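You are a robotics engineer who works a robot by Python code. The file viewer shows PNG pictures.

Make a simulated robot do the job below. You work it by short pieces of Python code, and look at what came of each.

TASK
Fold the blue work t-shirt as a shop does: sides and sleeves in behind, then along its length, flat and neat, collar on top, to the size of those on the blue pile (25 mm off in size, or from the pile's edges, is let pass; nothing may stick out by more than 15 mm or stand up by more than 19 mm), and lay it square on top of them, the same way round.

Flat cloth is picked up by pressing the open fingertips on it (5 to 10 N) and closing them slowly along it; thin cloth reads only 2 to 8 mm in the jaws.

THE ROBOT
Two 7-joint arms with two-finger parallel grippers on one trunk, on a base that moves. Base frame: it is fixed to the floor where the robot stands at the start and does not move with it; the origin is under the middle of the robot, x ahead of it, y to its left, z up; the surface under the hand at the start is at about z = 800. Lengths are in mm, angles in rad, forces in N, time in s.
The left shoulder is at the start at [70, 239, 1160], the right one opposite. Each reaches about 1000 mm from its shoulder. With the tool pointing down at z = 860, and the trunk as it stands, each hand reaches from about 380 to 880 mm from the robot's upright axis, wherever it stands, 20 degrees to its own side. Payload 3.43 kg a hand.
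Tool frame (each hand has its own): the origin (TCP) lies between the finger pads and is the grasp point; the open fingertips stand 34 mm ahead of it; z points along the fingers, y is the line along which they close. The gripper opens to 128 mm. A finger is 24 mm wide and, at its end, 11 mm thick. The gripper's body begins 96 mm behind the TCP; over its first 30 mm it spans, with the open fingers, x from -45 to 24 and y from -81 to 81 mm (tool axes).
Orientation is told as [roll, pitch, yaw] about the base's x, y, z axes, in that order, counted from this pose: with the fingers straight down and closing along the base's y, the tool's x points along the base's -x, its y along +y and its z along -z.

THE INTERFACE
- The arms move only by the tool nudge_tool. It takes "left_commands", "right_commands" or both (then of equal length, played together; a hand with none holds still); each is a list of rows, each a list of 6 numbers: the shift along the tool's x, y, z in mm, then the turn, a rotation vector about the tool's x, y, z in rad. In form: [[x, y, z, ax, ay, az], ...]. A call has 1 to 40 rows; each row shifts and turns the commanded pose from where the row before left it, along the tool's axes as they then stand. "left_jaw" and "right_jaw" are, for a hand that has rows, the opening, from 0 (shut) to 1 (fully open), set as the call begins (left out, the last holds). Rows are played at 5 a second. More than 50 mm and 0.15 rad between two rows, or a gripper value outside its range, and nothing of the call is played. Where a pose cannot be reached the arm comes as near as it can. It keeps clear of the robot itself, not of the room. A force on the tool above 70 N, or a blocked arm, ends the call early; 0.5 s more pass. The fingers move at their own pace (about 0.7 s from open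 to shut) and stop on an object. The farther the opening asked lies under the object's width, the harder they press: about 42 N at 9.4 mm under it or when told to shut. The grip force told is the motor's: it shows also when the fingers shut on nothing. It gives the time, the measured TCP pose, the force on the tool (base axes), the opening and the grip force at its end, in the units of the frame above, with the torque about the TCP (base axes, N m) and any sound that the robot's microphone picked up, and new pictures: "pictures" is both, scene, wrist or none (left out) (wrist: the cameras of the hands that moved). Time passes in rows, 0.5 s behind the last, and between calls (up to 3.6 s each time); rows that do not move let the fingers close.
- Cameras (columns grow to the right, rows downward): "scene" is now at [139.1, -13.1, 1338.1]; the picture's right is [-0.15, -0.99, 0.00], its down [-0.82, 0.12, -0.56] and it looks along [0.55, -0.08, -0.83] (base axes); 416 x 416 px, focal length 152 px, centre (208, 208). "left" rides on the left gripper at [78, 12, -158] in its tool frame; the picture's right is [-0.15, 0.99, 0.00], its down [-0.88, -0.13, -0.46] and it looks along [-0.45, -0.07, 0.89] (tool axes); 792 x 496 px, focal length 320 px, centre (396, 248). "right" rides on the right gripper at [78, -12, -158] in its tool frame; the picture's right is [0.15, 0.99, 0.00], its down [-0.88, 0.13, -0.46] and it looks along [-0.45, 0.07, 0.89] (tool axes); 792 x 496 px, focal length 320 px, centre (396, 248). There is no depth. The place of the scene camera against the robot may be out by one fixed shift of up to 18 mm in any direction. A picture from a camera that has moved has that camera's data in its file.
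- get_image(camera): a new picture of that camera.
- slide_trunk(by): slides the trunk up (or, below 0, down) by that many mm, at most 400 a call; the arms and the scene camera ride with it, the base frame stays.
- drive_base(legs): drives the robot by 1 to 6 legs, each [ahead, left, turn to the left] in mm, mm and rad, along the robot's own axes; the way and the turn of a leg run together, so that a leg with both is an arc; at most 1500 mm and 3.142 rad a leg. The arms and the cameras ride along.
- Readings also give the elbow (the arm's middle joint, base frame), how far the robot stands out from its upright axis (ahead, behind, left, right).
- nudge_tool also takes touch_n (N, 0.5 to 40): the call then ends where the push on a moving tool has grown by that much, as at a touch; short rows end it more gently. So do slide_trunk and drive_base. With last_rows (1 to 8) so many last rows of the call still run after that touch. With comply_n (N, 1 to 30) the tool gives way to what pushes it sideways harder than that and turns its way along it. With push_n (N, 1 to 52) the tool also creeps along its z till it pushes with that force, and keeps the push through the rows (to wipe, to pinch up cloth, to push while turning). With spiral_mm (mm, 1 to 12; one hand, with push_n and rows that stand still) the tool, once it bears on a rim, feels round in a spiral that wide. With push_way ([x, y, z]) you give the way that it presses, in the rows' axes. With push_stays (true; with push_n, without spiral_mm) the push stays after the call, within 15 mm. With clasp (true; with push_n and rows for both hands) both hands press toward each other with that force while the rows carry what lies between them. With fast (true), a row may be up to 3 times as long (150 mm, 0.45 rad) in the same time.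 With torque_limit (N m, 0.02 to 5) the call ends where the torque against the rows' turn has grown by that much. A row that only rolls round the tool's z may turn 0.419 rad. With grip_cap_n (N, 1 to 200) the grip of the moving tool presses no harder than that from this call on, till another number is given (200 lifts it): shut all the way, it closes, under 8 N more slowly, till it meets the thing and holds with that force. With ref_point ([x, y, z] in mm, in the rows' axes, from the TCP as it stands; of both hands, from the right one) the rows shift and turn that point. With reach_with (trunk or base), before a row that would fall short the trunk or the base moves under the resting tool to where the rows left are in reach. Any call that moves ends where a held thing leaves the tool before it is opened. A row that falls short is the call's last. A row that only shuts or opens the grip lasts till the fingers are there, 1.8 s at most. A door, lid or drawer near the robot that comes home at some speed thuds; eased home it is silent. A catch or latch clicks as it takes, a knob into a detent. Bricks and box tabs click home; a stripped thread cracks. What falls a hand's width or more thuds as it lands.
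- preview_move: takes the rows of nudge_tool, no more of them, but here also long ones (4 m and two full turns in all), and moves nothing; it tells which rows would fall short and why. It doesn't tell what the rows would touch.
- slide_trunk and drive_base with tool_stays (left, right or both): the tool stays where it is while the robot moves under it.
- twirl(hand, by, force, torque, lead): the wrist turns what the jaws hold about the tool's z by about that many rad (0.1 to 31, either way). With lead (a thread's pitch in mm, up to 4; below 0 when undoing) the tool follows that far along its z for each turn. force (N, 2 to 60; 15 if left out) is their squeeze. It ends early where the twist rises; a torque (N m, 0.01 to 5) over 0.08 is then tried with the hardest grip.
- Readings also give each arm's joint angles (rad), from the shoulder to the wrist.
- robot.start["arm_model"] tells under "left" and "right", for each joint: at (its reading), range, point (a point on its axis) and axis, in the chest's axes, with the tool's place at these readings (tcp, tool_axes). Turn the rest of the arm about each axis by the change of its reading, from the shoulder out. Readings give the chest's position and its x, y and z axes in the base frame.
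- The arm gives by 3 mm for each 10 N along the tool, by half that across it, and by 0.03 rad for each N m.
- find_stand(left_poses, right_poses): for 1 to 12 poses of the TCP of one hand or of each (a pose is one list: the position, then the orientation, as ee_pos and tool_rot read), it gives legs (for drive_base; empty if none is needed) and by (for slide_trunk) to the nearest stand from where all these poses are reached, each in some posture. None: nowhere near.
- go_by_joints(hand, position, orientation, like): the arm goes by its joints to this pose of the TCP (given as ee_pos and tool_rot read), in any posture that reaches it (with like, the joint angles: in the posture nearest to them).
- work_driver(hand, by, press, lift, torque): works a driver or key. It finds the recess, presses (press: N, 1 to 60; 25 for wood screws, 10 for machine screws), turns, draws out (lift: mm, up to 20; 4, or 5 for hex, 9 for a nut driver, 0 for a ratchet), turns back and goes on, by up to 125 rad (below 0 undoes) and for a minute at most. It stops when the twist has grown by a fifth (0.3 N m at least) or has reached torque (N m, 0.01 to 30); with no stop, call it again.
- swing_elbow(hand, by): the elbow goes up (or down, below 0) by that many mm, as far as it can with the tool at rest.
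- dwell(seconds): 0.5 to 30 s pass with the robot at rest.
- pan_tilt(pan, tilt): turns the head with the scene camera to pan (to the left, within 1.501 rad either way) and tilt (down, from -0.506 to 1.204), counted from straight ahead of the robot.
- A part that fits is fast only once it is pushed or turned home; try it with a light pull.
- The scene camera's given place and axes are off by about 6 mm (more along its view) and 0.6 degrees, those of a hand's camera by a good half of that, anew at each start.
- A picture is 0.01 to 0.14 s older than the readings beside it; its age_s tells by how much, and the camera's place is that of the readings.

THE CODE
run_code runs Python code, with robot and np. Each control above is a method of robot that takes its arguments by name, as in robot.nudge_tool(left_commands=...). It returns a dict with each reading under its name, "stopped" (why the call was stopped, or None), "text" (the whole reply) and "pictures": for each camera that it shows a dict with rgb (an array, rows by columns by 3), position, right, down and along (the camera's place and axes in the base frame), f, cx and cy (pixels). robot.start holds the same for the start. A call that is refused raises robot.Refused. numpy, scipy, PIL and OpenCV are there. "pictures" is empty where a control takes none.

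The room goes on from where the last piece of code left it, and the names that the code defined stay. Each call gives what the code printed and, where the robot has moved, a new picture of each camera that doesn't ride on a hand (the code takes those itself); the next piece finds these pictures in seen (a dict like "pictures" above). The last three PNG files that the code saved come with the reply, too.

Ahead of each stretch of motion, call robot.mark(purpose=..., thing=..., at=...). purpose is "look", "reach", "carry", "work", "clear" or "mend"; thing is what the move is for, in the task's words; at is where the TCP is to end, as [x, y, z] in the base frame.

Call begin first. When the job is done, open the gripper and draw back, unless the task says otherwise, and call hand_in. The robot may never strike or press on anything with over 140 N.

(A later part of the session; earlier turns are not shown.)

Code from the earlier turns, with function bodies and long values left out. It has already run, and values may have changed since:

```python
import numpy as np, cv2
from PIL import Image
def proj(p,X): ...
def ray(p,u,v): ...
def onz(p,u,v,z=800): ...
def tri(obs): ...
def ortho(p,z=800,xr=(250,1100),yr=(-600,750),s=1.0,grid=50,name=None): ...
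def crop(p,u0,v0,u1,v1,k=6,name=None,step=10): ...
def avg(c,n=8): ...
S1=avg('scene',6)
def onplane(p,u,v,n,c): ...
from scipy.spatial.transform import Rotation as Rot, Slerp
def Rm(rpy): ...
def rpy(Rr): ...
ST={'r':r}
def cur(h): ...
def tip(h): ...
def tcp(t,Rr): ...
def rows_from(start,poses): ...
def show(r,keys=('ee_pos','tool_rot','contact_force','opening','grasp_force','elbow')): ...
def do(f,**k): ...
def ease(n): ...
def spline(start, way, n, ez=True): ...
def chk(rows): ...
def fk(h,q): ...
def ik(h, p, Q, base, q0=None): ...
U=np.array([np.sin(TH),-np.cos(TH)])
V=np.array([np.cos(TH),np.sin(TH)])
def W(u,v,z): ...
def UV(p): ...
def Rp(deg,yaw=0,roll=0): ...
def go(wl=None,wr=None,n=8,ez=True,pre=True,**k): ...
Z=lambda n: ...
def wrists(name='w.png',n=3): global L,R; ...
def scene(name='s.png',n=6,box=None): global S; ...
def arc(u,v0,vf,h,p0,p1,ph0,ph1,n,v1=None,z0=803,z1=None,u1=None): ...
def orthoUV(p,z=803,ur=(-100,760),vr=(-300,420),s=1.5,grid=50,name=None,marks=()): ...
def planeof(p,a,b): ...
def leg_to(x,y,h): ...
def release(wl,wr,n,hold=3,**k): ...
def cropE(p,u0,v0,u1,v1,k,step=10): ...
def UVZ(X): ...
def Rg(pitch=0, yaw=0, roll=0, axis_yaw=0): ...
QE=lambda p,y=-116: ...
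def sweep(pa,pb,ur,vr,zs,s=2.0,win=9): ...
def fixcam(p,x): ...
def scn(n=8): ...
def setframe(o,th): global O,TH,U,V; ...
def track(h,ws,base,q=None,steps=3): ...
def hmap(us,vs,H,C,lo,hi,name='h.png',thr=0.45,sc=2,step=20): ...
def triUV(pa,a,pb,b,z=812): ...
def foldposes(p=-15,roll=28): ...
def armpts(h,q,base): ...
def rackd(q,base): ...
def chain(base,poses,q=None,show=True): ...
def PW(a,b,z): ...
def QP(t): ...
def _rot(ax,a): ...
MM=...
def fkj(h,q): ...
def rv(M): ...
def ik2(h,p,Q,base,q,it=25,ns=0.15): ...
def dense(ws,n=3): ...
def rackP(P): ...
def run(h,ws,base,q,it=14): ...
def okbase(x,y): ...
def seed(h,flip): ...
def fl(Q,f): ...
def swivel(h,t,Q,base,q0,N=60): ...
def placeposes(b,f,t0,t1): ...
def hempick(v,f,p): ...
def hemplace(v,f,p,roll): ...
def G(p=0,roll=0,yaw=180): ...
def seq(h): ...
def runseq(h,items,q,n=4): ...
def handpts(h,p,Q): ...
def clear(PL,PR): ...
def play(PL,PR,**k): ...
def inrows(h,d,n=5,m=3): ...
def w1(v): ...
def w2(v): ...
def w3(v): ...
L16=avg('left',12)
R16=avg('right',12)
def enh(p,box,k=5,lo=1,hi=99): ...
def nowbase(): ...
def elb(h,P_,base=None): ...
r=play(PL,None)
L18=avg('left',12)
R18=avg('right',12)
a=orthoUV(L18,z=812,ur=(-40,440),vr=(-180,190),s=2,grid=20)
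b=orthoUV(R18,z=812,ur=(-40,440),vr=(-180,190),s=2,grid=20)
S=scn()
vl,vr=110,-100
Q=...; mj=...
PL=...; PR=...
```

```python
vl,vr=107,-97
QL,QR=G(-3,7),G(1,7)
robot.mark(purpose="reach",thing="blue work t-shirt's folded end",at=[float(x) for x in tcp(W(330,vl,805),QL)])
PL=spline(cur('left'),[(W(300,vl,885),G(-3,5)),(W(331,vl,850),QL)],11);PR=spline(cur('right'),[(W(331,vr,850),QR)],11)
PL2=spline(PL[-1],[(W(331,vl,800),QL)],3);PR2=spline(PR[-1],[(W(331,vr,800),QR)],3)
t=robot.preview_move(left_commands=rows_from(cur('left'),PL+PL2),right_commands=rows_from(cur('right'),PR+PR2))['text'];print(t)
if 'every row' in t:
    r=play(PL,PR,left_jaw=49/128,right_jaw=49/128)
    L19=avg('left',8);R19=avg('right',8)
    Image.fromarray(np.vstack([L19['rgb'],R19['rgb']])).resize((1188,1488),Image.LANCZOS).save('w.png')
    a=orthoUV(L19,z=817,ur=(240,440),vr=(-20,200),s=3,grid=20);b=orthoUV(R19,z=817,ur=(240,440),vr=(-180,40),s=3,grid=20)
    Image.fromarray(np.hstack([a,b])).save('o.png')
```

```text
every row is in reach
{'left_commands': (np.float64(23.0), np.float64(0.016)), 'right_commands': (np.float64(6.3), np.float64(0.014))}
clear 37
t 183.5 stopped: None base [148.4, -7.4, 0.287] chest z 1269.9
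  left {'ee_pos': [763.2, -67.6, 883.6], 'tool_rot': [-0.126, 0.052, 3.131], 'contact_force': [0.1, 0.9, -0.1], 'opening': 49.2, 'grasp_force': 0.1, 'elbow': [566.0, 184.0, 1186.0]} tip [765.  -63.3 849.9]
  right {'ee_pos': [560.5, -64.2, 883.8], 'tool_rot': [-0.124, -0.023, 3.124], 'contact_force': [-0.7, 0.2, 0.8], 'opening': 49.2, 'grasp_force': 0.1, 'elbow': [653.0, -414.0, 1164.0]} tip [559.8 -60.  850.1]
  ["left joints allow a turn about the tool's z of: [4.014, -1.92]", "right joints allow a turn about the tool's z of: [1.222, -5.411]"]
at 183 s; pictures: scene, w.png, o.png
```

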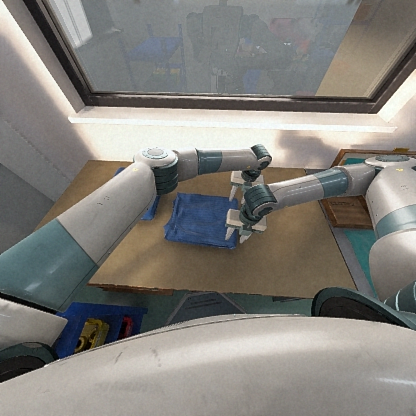

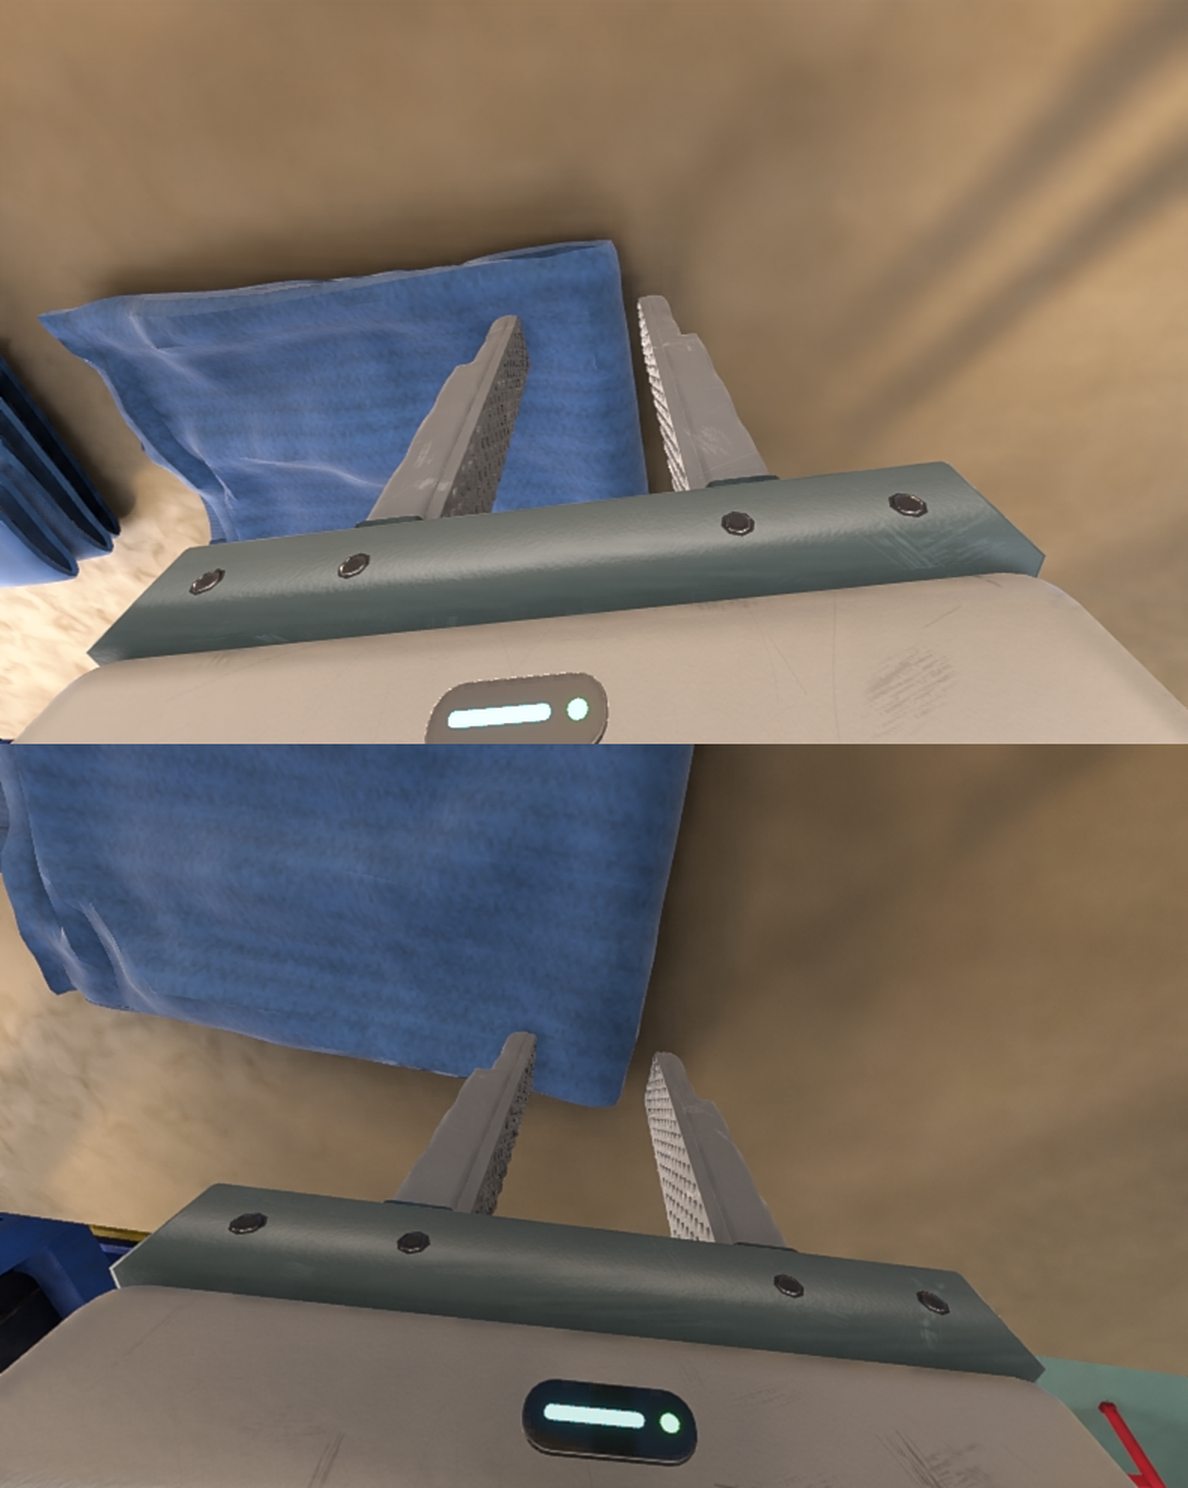

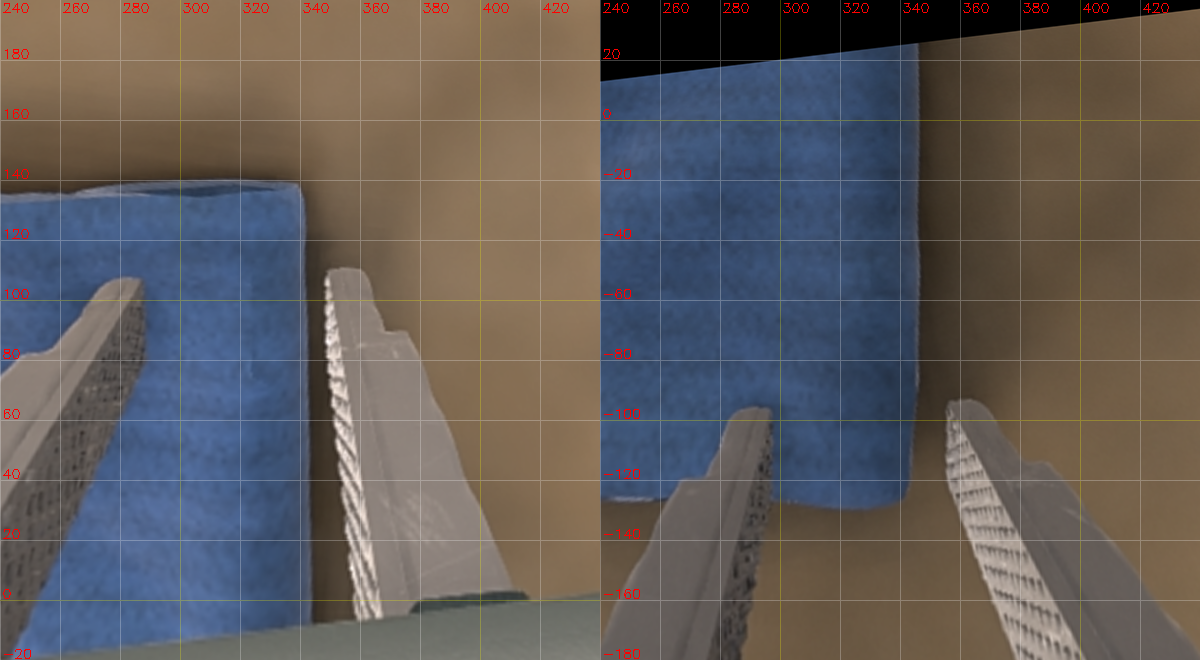

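```python
r=go([(W(330.5,vl,813),QL)],[(W(330.5,vr,813),QR)],7)
r=do(robot.nudge_tool,left_commands=Z(8),right_commands=Z(8),push_n=7)
print(UVZ(tip('left')),UVZ(tip('right')))
wrists('w.png',4)
```

```text
{'left_commands': (np.float64(6.8), np.float64(0.001)), 'right_commands': (np.float64(6.9), np.float64(0.001))}
t 185.3 stopped: None base [148.4, -7.4, 0.287] chest z 1270.0
  left {'ee_pos': [762.9, -66.7, 846.3], 'tool_rot': [-0.126, 0.051, 3.121], 'contact_force': [-0.3, 0.4, 0.0], 'opening': 49.2, 'grasp_force': 0.0, 'elbow': [560.0, 176.0, 1164.0]} tip [764.7 -62.5 812.6]
  right {'ee_pos': [561.4, -63.7, 846.7], 'tool_rot': [-0.124, -0.021, 3.124], 'contact_force': [-0.6, 0.3, 1.4], 'opening': 49.2, 'grasp_force': 0.1, 'elbow': [645.0, -414.0, 1141.0]} tip [560.8 -59.5 813. ]
  ["left joints allow a turn about the tool's z of: [4.014, -1.92]", "right joints allow a turn about the tool's z of: [1.222, -5.411]"]
t 187.1 stopped: None base [148.4, -7.4, 0.287] chest z 1270.0
  left {'ee_pos': [763.4, -66.3, 838.4], 'tool_rot': [-0.129, 0.052, 3.121], 'contact_force': [-1.5, -0.1, 6.1], 'opening': 49.2, 'grasp_force': 0.3, 'elbow': [558.0, 173.0, 1159.0]} tip [765.2 -62.  804.7]
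  right {'ee_pos': [560.9, -62.7, 841.1], 'tool_rot': [-0.126, -0.021, 3.122], 'contact_force': [0.1, -0.5, 3.0], 'opening': 49.2, 'grasp_force': 0.1, 'elbow': [644.0, -413.0, 1137.0]} tip [560.3 -58.4 807.4]
  ["left joints allow a turn about the tool's z of: [4.014, -1.92]", "right joints allow a turn about the tool's z of: [1.222, -5.411]"]
[329.9 107.7 804.7] [329.6 -97.3 807.4]
at 188 s; pictures: scene, w.png
```

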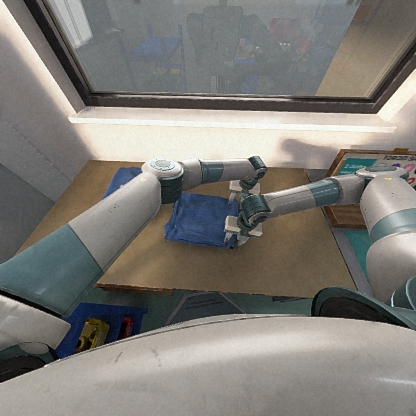

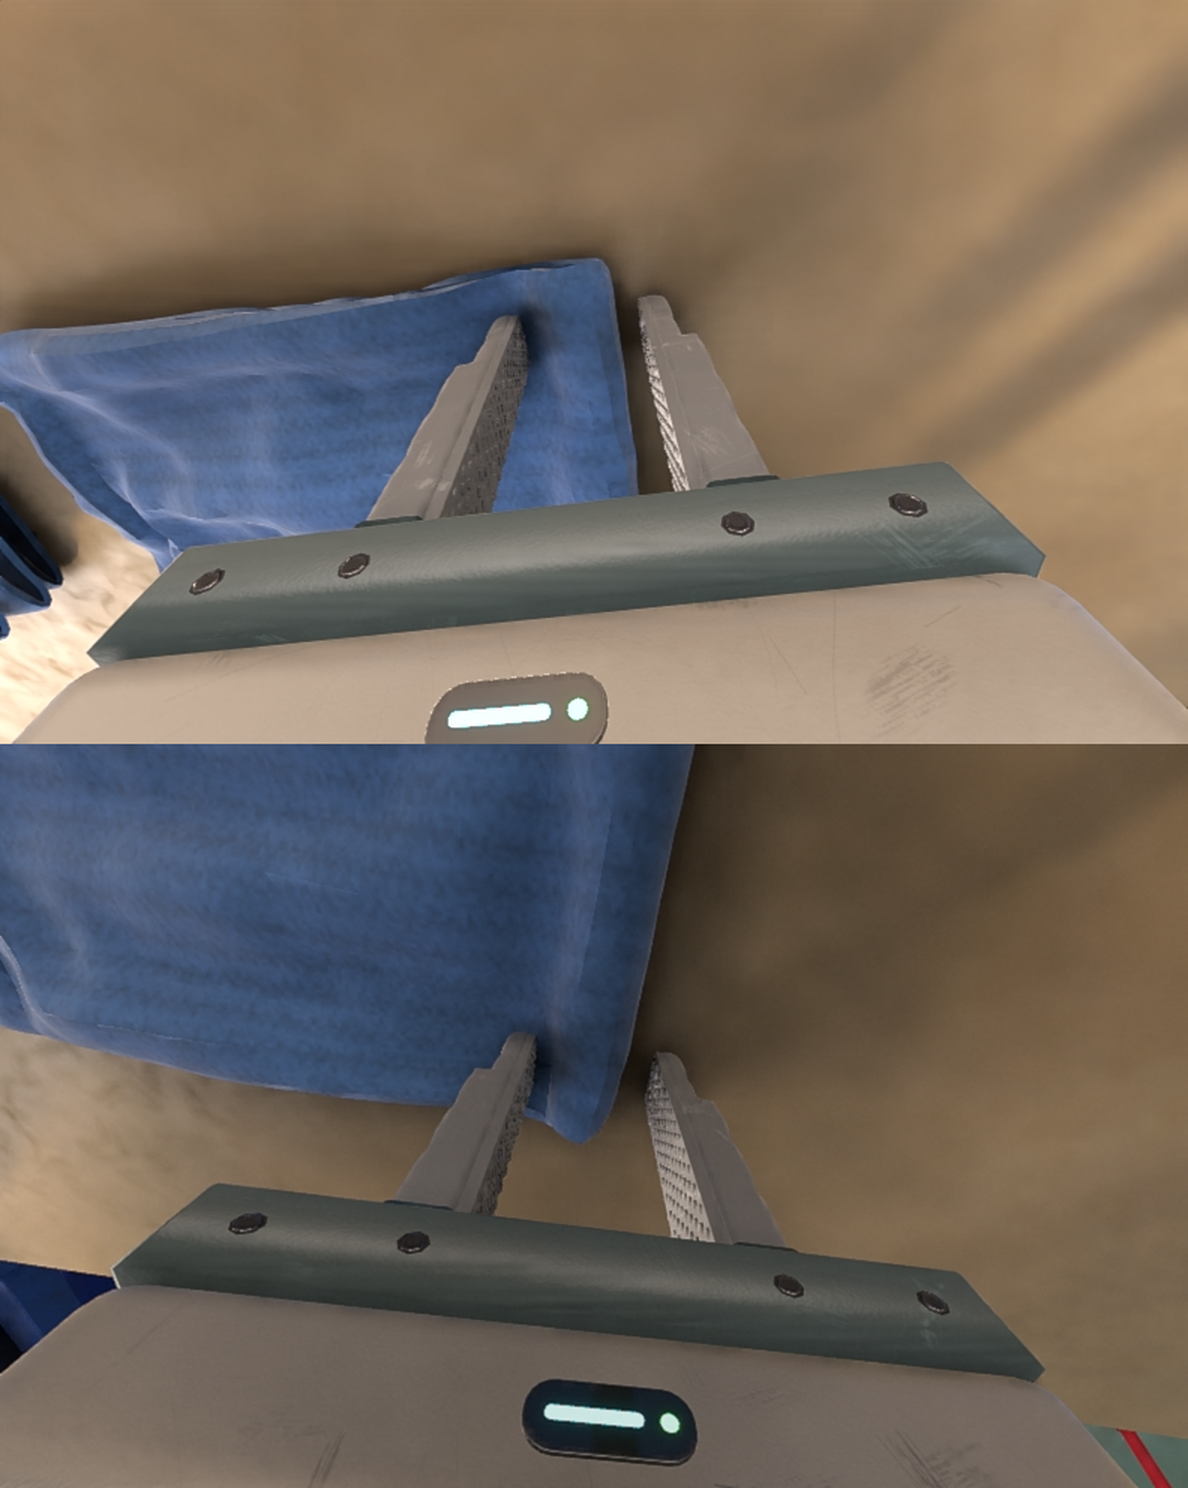

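```python
r=do(robot.nudge_tool,left_commands=Z(4),right_commands=Z(4),push_n=7.5)
robot.mark(purpose="work",thing="blue work t-shirt's folded end",at=[float(x) for x in tcp(W(312,vl,805),QL)])
r=do(robot.nudge_tool,left_commands=inrows('left',-3.6*U),right_commands=inrows('right',-3.6*U),push_n=7,grip_cap_n=20,left_jaw=0,right_jaw=0)
print(UVZ(tip('left')),UVZ(tip('right')))
wrists('w.png',4)
S=scn();Image.fromarray(S['rgb'][130:290,120:300]).resize((1080,960),Image.LANCZOS).save('s.png')
```

```text
t 189.3 stopped: None base [148.4, -7.4, 0.287] chest z 1270.0
  left {'ee_pos': [763.3, -66.0, 838.2], 'tool_rot': [-0.129, 0.052, 3.121], 'contact_force': [-1.1, -0.6, 7.1], 'opening': 49.2, 'grasp_force': 0.2, 'elbow': [559.0, 173.0, 1159.0]} tip [765.1 -61.7 804.5]
  right {'ee_pos': [560.9, -62.3, 839.8], 'tool_rot': [-0.12, -0.019, 3.122], 'contact_force': [0.0, -0.6, 5.6], 'opening': 49.0, 'grasp_force': 0.0, 'elbow': [645.0, -412.0, 1136.0]} tip [560.3 -58.2 806.1]
  ["left joints allow a turn about the tool's z of: [4.014, -1.92]", "right joints allow a turn about the tool's z of: [1.222, -5.411]"]
t 192.8 stopped: None base [148.4, -7.4, 0.287] chest z 1270.0
  left {'ee_pos': [763.7, -46.8, 840.8], 'tool_rot': [-0.129, 0.051, 3.124], 'contact_force': [-1.5, 2.2, 9.2], 'opening': 11.6, 'grasp_force': 17.8, 'elbow': [562.0, 193.0, 1161.0]} tip [765.5 -42.5 807.1]
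  right {'ee_pos': [560.8, -43.4, 842.3], 'tool_rot': [-0.124, -0.016, 3.126], 'contact_force': [0.8, 1.0, 8.4], 'opening': 8.2, 'grasp_force': 18.1, 'elbow': [652.0, -393.0, 1130.0]} tip [560.3 -39.2 808.6]
  ["left joints allow a turn about the tool's z of: [4.014, -1.92]", "right joints allow a turn about the tool's z of: [1.571, -5.411]"]
[310.4 107.7 807.1] [310.4 -97.5 808.6]
at 193 s; pictures: scene, w.png, s.png
```

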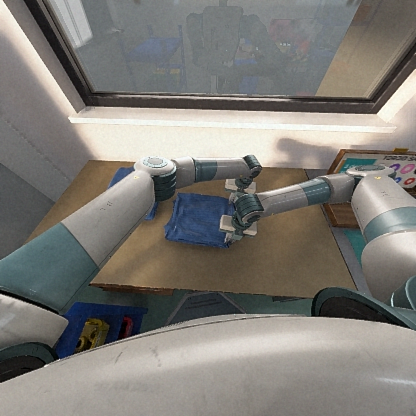

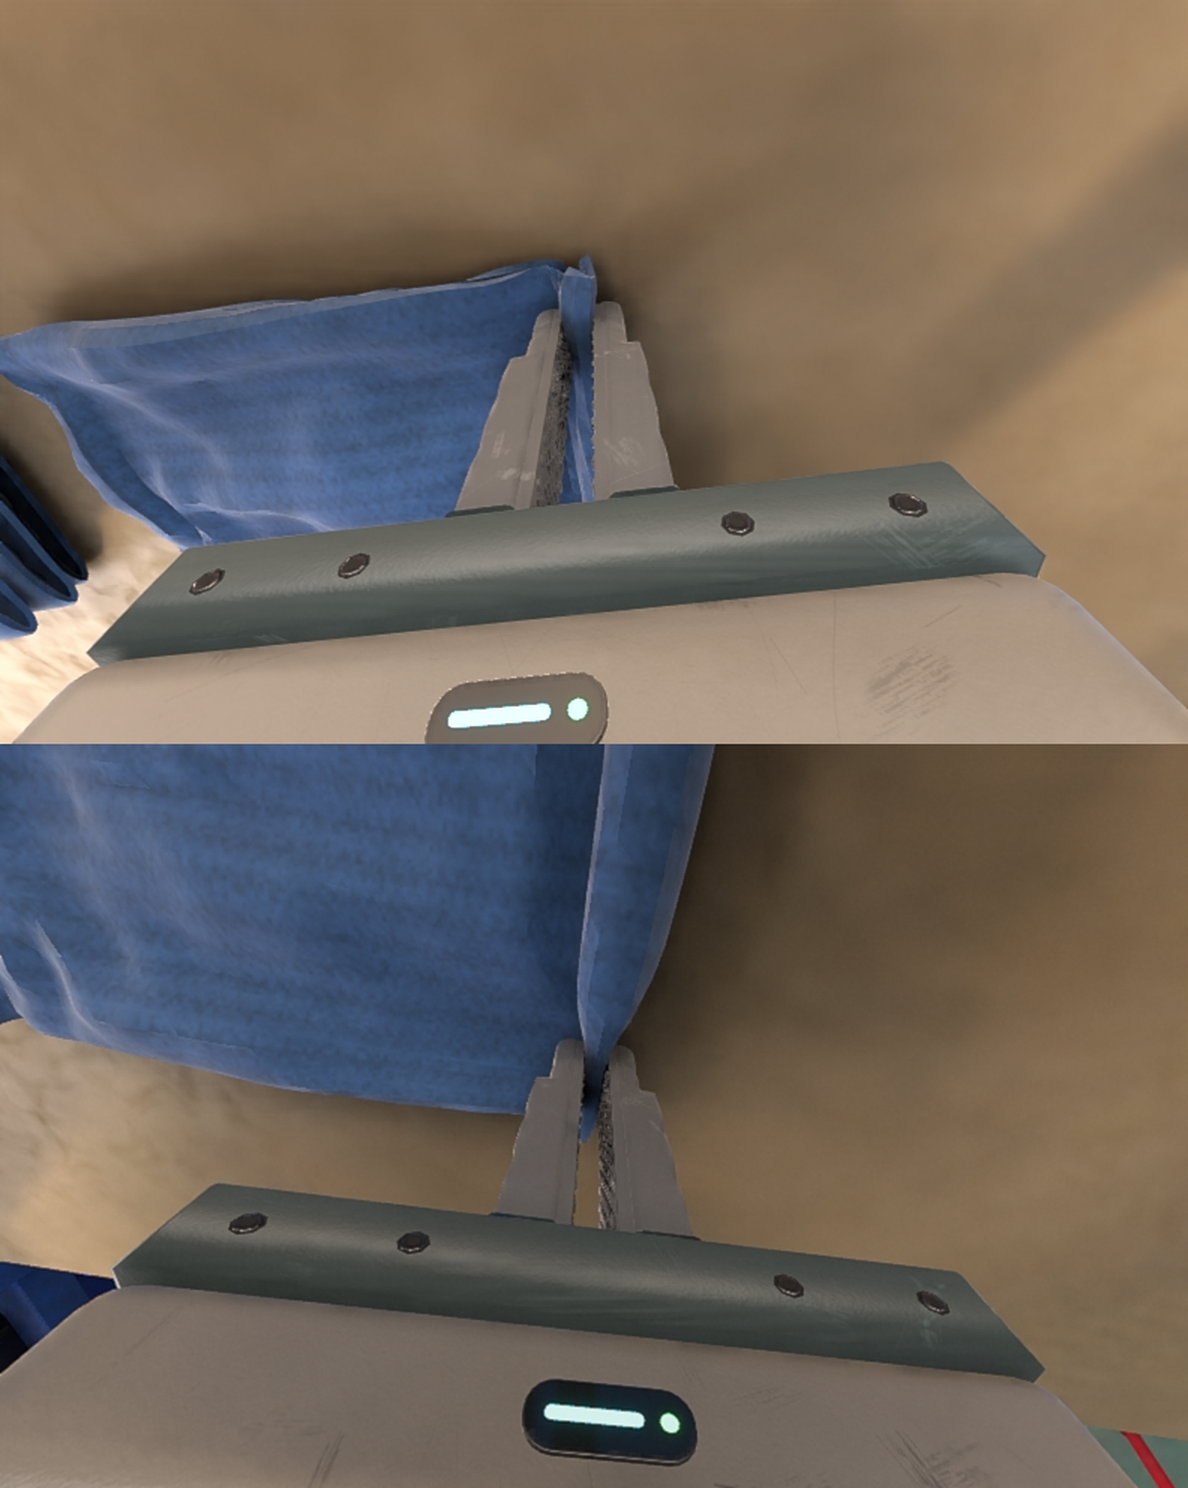

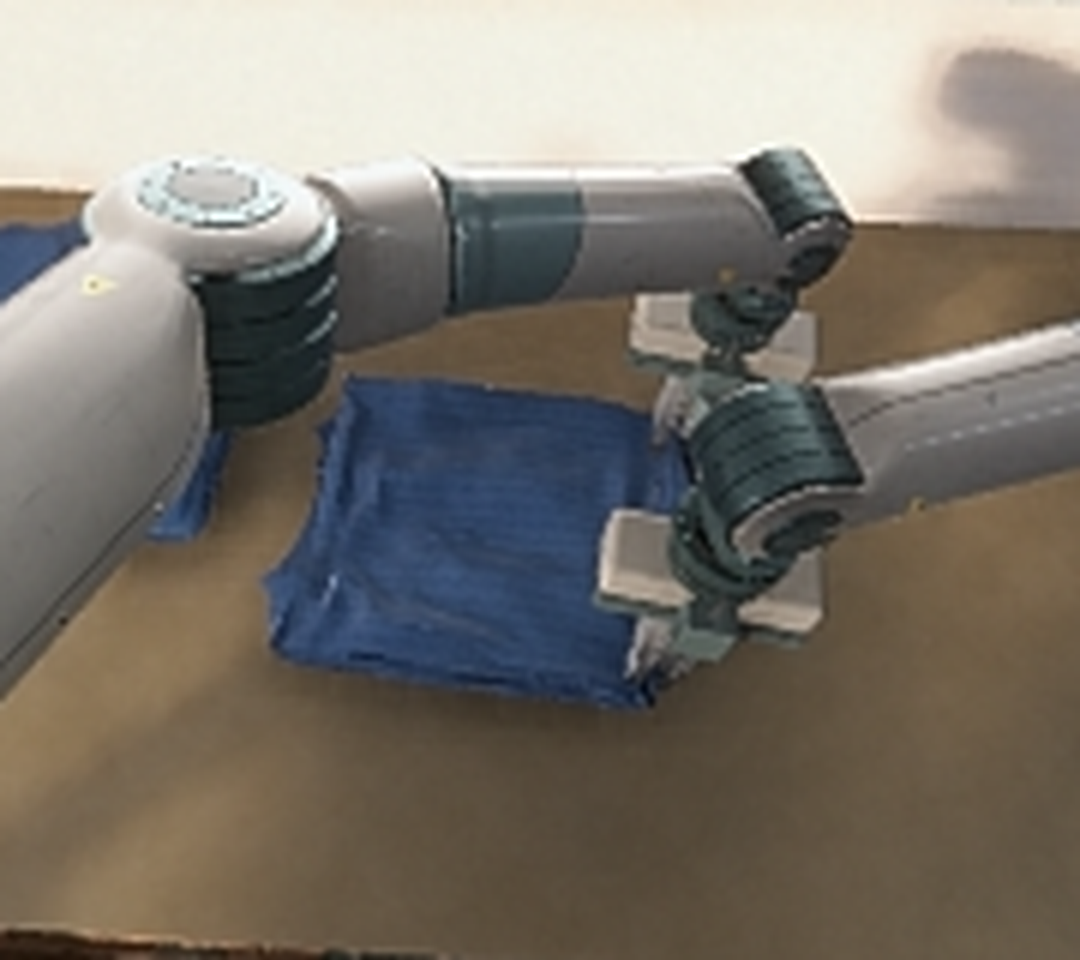

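```python
C0=(tip('left')+tip('right'))/2;F0=G(0,7)
SEP=float(np.linalg.norm((tip('left')-tip('right'))[:2]));print(SEP)
REL={'left':(np.array([SEP/2,0,0]),F0.T@QL),'right':(np.array([-SEP/2,0,0]),F0.T@QR)}
print(F0[:,0],V)
def hands(c,F):
    return {h:(c+F@REL[h][0],F@REL[h][1]) for h in REL}
def cpath(c0,F0_,way,n,ez=True):
    P_=spline((tcp(c0,F0_),F0_),way,n,ez);o={'left':[],'right':[]}
    for p,F in P_:
        for h,(t,Q) in hands(p+34*F[:,2],F).items(): o[h].append((tcp(t,Q),Q))
    return o['left'],o['right']
def cnow():
    c=(tip('left')+tip('right'))/2
    F=Rot.from_matrix([cur(h)[1]@REL[h][1].T for h in REL]).mean().as_matrix();return c,F
PC=np.array([768,476.])
def FP(t): return fl(QP(t),1)
vc=5
def simall(base,t1,ns=0.02,verbose=False):
    b0=nowbase();b1=b0[:3]+(base[3],);dz=base[3]-b0[3]
    a=cpath(C0,F0,[(W(285,vc,858),G(0,8)),(W(215,vc,945),G(0,8)),(W(140,vc,1005),G(0,4))],6)
    out={}
    c1=W(140,vc,1005+dz);dh=base[2]-b0[2];Rz=_rot((0,0,1),dh)
    c2=np.r_[base[0],base[1],0]+Rz@(c1-np.r_[b0[0],b0[1],0]);F2=Rz@G(0,4)
    b=cpath(c2,F2,[(PW(195,0,1170),FP(30))],8)
    c=cpath(PW(195,0,1170),FP(30),[(PW(150,0,1108),FP(32)),(PW(30,0,1000),FP((32+t1)/2)),(PW(-121,0,872),FP(t1)),(PW(-190,0,872),FP(t1))],10)
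    for i,h in enumerate(('left','right')):
        q=np.array(ST['r'][h+'_joint angles']);E=0;mg=9;rk=999
        for P_,bb in ((a[i],b0),(b[i],base),(c[i],base)):
            for p,Q in P_:
                q,e,P=ik2(h,p,Q,bb,q,it=10,ns=ns);E=max(E,e);m=np.minimum(q-MM[h]['rg'][:,0],MM[h]['rg'][:,1]-q)
                if m.min()<mg: mg,mj=m.min(),m.argmin()
                if h=='left': rk=min(rk,rackP(P))
                if verbose: print(h,np.round(p),round(e),np.round(q,2),np.round(P[3]))
        out[h]=(round(E),round(float(mg),2),int(mj),int(rk),[int(x) for x in P[3]])
    return out
for base in [(148.4,-7.4,0.287,1450),(180,-10,0.36,1450),(180,-10,0.42,1450),(150,10,0.38,1450),(120,35,0.33,1450),(185,-40,0.44,1450)]:
    for t1 in (15,25):
        print(base,t1,simall(base,t1))
```

```text
205.1957511563192
[ 9.99876632e-01 -1.57073173e-02 -1.49619900e-17] [ 0.99987663 -0.01570732]
(148.4, -7.4, 0.287, 1450) 15 {'left': (0, 0.11, 1, 106, [256, 642, 1343]), 'right': (72, 0.05, 1, 999, [543, 35, 1224])}
(148.4, -7.4, 0.287, 1450) 25 {'left': (0, 0.11, 1, 70, [219, 647, 1331]), 'right': (72, 0.05, 1, 999, [533, 40, 1217])}
(180, -10, 0.36, 1450) 15 {'left': (0, 0.11, 1, 101, [252, 642, 1339]), 'right': (13, 0.05, 1, 999, [598, 51, 1243])}
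(180, -10, 0.36, 1450) 25 {'left': (0, 0.11, 1, 65, [213, 645, 1325]), 'right': (13, 0.05, 1, 999, [580, 57, 1229])}
(180, -10, 0.42, 1450) 15 {'left': (0, 0.11, 1, 95, [246, 637, 1333]), 'right': (0, 0.07, 1, 999, [618, 65, 1261])}
(180, -10, 0.42, 1450) 25 {'left': (0, 0.11, 1, 58, [205, 640, 1318]), 'right': (0, 0.07, 1, 999, [600, 72, 1246])}
(150, 10, 0.38, 1450) 15 {'left': (0, 0.11, 1, 97, [250, 650, 1332]), 'right': (19, 0.05, 1, 999, [599, 60, 1264])}
(150, 10, 0.38, 1450) 25 {'left': (0, 0.11, 1, 58, [211, 656, 1316]), 'right': (19, 0.05, 1, 999, [583, 67, 1250])}
(120, 35, 0.33, 1450) 15 {'left': (165, 0.05, 3, 135, [423, 478, 1237]), 'right': (89, 0.05, 1, 999, [576, 54, 1263])}
(120, 35, 0.33, 1450) 25 {'left': (191, 0.05, 3, 112, [400, 498, 1222]), 'right': (89, 0.05, 1, 999, [564, 60, 1250])}
(185, -40, 0.44, 1450) 15 {'left': (2, 0.11, 1, 94, [240, 608, 1337]), 'right': (12, 0.05, 1, 999, [602, 55, 1251])}
(185, -40, 0.44, 1450) 25 {'left': (2, 0.11, 1, 59, [200, 612, 1323]), 'right': (12, 0.05, 1, 999, [583, 61, 1237])}
at 193 s; pictures: none, as the robot has not moved
```

```python
im=np.array(Image.fromarray(S1['rgb']).resize((1248,1248),Image.LANCZOS))
for X,c in (([245,490,1207],(255,0,0)),([250,640,1333],(255,255,0)),([205,640,1260],(0,255,0)),([205,640,1085],(0,255,255))):
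    uv,d=proj(S1,np.array(X,float));print(X,uv,d)
    if d>0: cv2.drawMarker(im,(int(uv[0]*3),int(uv[1]*3)),c,cv2.MARKER_CROSS,20,2)
Image.fromarray(im).save('s.png')
```

```text
[245, 490, 1207] [135.34474781 135.1381159 ] 381.59703999999994
[250, 640, 1333] [94.08001512 63.19836423] 371.7139399999999
[205, 640, 1260] [ 90.4232487  101.92444073] 403.61173999999994
[205, 640, 1085] [118.54067359 162.16374926] 529.4542399999999
at 193 s; pictures: s.png
```

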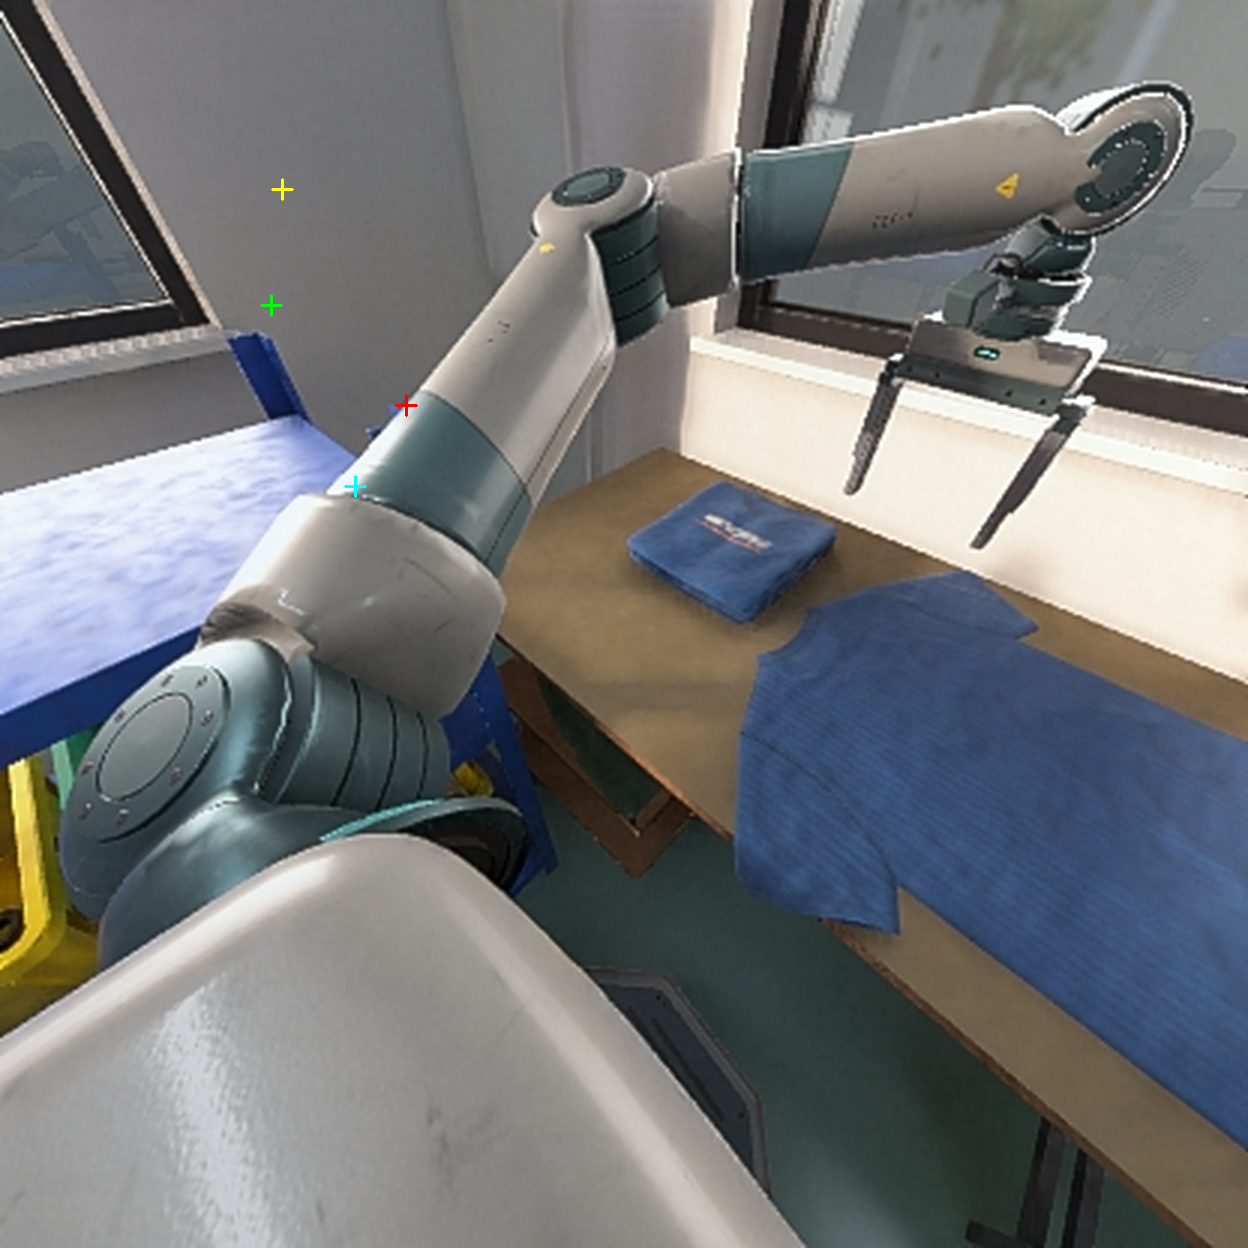

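```python
robot.mark(purpose="carry",thing="folded blue work t-shirt to the blue pile",at=[float(x) for x in tcp(PW(-121,0,872),FP(25))])
PL,PR=cpath(C0,F0,[(W(288,vc,858),G(0,8)),(W(222,vc,945),G(0,8)),(W(140,vc,1012),G(0,4))],18)
r=play(PL,PR,grip_cap_n=32,left_jaw=0,right_jaw=0)
wrists('w.png',3)
S=scn();Image.fromarray(S['rgb']).resize((1040,1040),Image.LANCZOS).save('s.png')
```

```text
{'left_commands': (np.float64(19.7), np.float64(0.012)), 'right_commands': (np.float64(19.7), np.float64(0.012))}
clear 39
t 196.8 stopped: None base [148.4, -7.4, 0.287] chest z 1270.8
  left {'ee_pos': [765.7, 127.4, 1041.2], 'tool_rot': [-0.065, 0.052, 3.124], 'contact_force': [-0.4, 0.0, -0.7], 'opening': 8.2, 'grasp_force': 30.4, 'elbow': [553.0, 388.0, 1281.0]} tip [ 767.5  129.6 1007.3]
  right {'ee_pos': [564.3, 129.5, 1041.4], 'tool_rot': [-0.066, -0.019, 3.119], 'contact_force': [0.2, 0.3, 0.6], 'opening': 6.8, 'grasp_force': 35.7, 'elbow': [715.0, -189.0, 1254.0]} tip [ 563.7  131.8 1007.5]
  ["left joints allow a turn about the tool's z of: [4.014, -1.92]", "right joints allow a turn about the tool's z of: [0.873, -5.061]"]
at 198 s; pictures: scene, w.png, s.png
```

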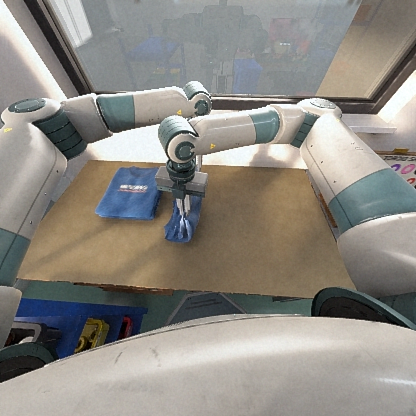

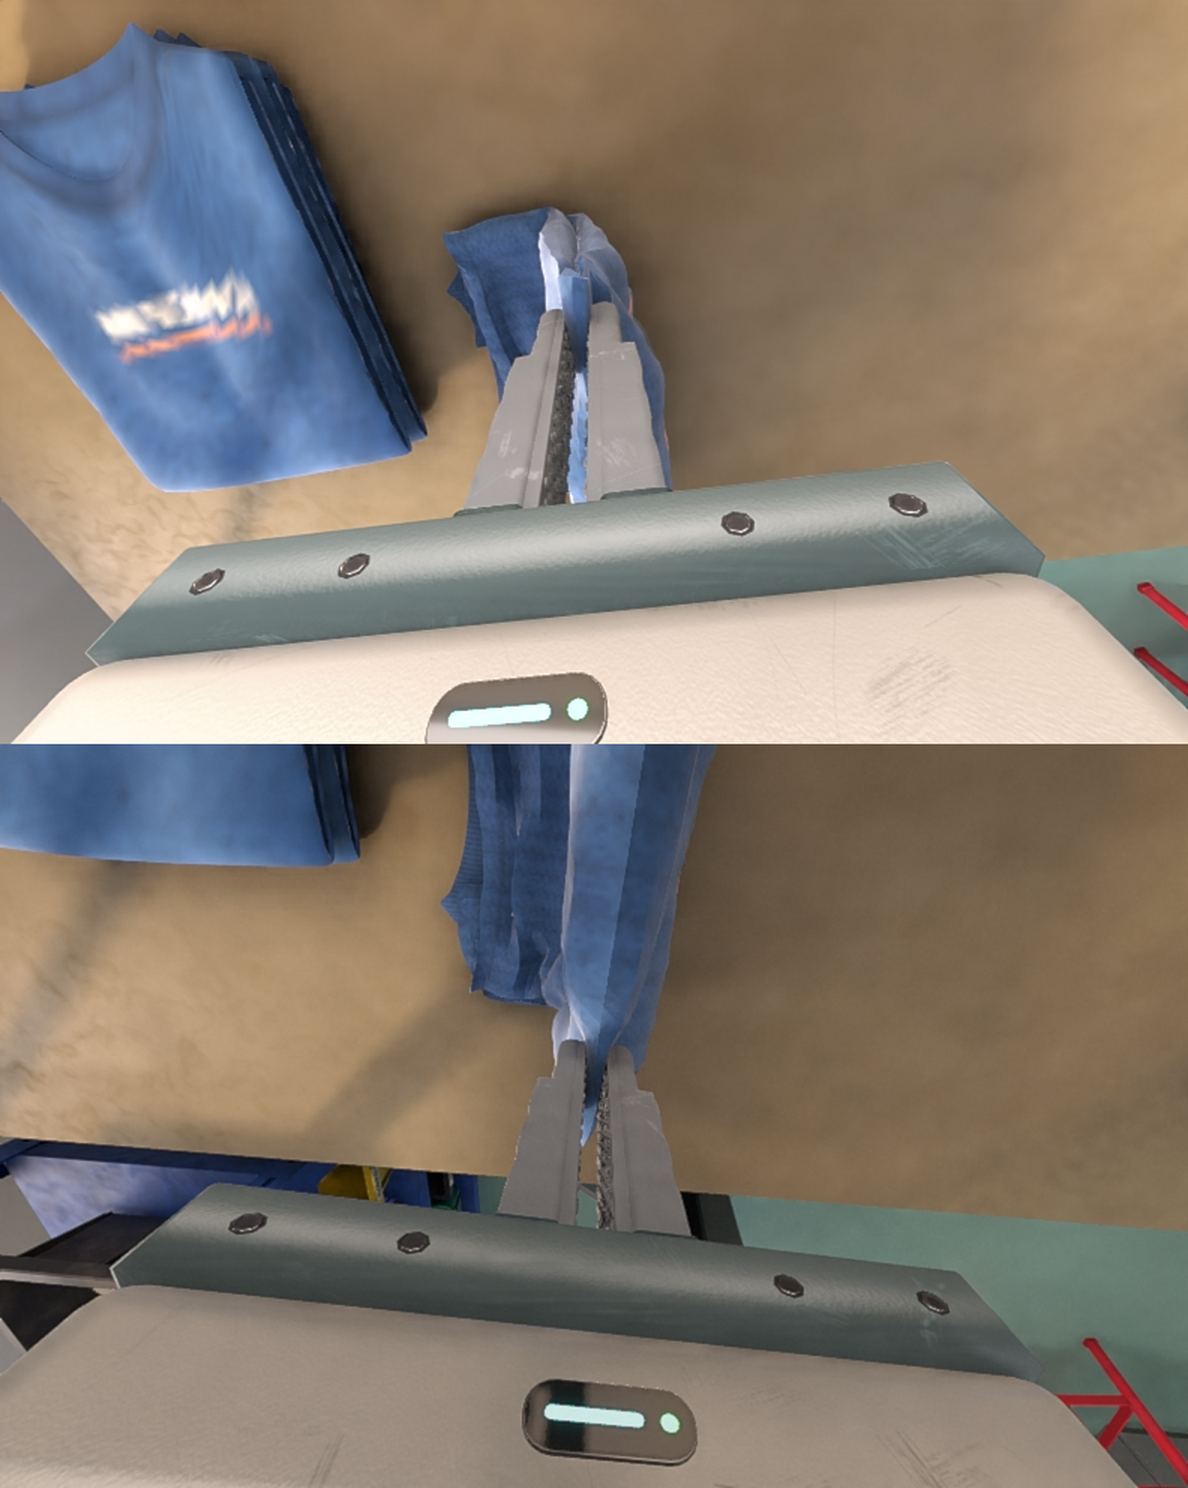

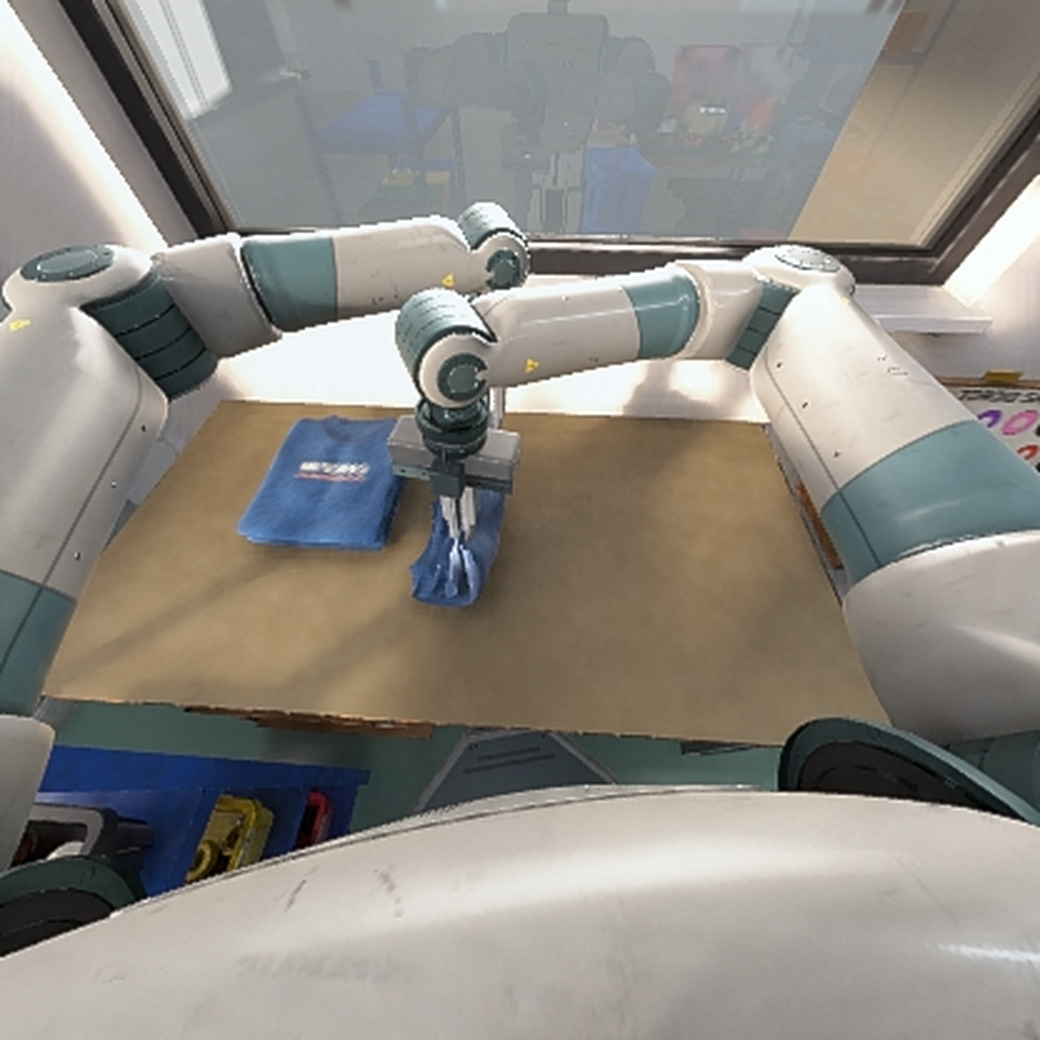

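```python
L20=avg('left',10);R20=avg('right',6)
r=do(robot.slide_trunk,by=178)
L21=avg('left',8);R21=avg('right',8)
Image.fromarray(np.vstack([L21['rgb'],R21['rgb']])).resize((1188,1488),Image.LANCZOS).save('w.png')
S=scn();Image.fromarray(S['rgb'][110:300,100:290]).resize((1140,1140),Image.LANCZOS).save('s.png')
ims=[ortho(p_,z=848,xr=(560,1000),yr=(280,680),s=1.5) for p_ in (L20,L21)]
Image.fromarray(np.hstack(ims)).save('o.png')
```

```text
t 202.9 stopped: None base [148.4, -7.4, 0.287] chest z 1448.1
  left {'ee_pos': [765.9, 126.7, 1218.5], 'tool_rot': [-0.066, 0.052, 3.124], 'contact_force': [-0.7, 0.2, -0.5], 'opening': 8.2, 'grasp_force': 30.2, 'elbow': [553.0, 388.0, 1459.0]} tip [ 767.7  128.9 1184.6]
  right {'ee_pos': [565.1, 129.3, 1218.7], 'tool_rot': [-0.066, -0.019, 3.119], 'contact_force': [0.1, 0.4, -0.9], 'opening': 6.8, 'grasp_force': 35.5, 'elbow': [715.0, -189.1, 1432.0]} tip [ 564.5  131.6 1184.8]
at 203 s; pictures: scene, w.png, s.png, o.png
```

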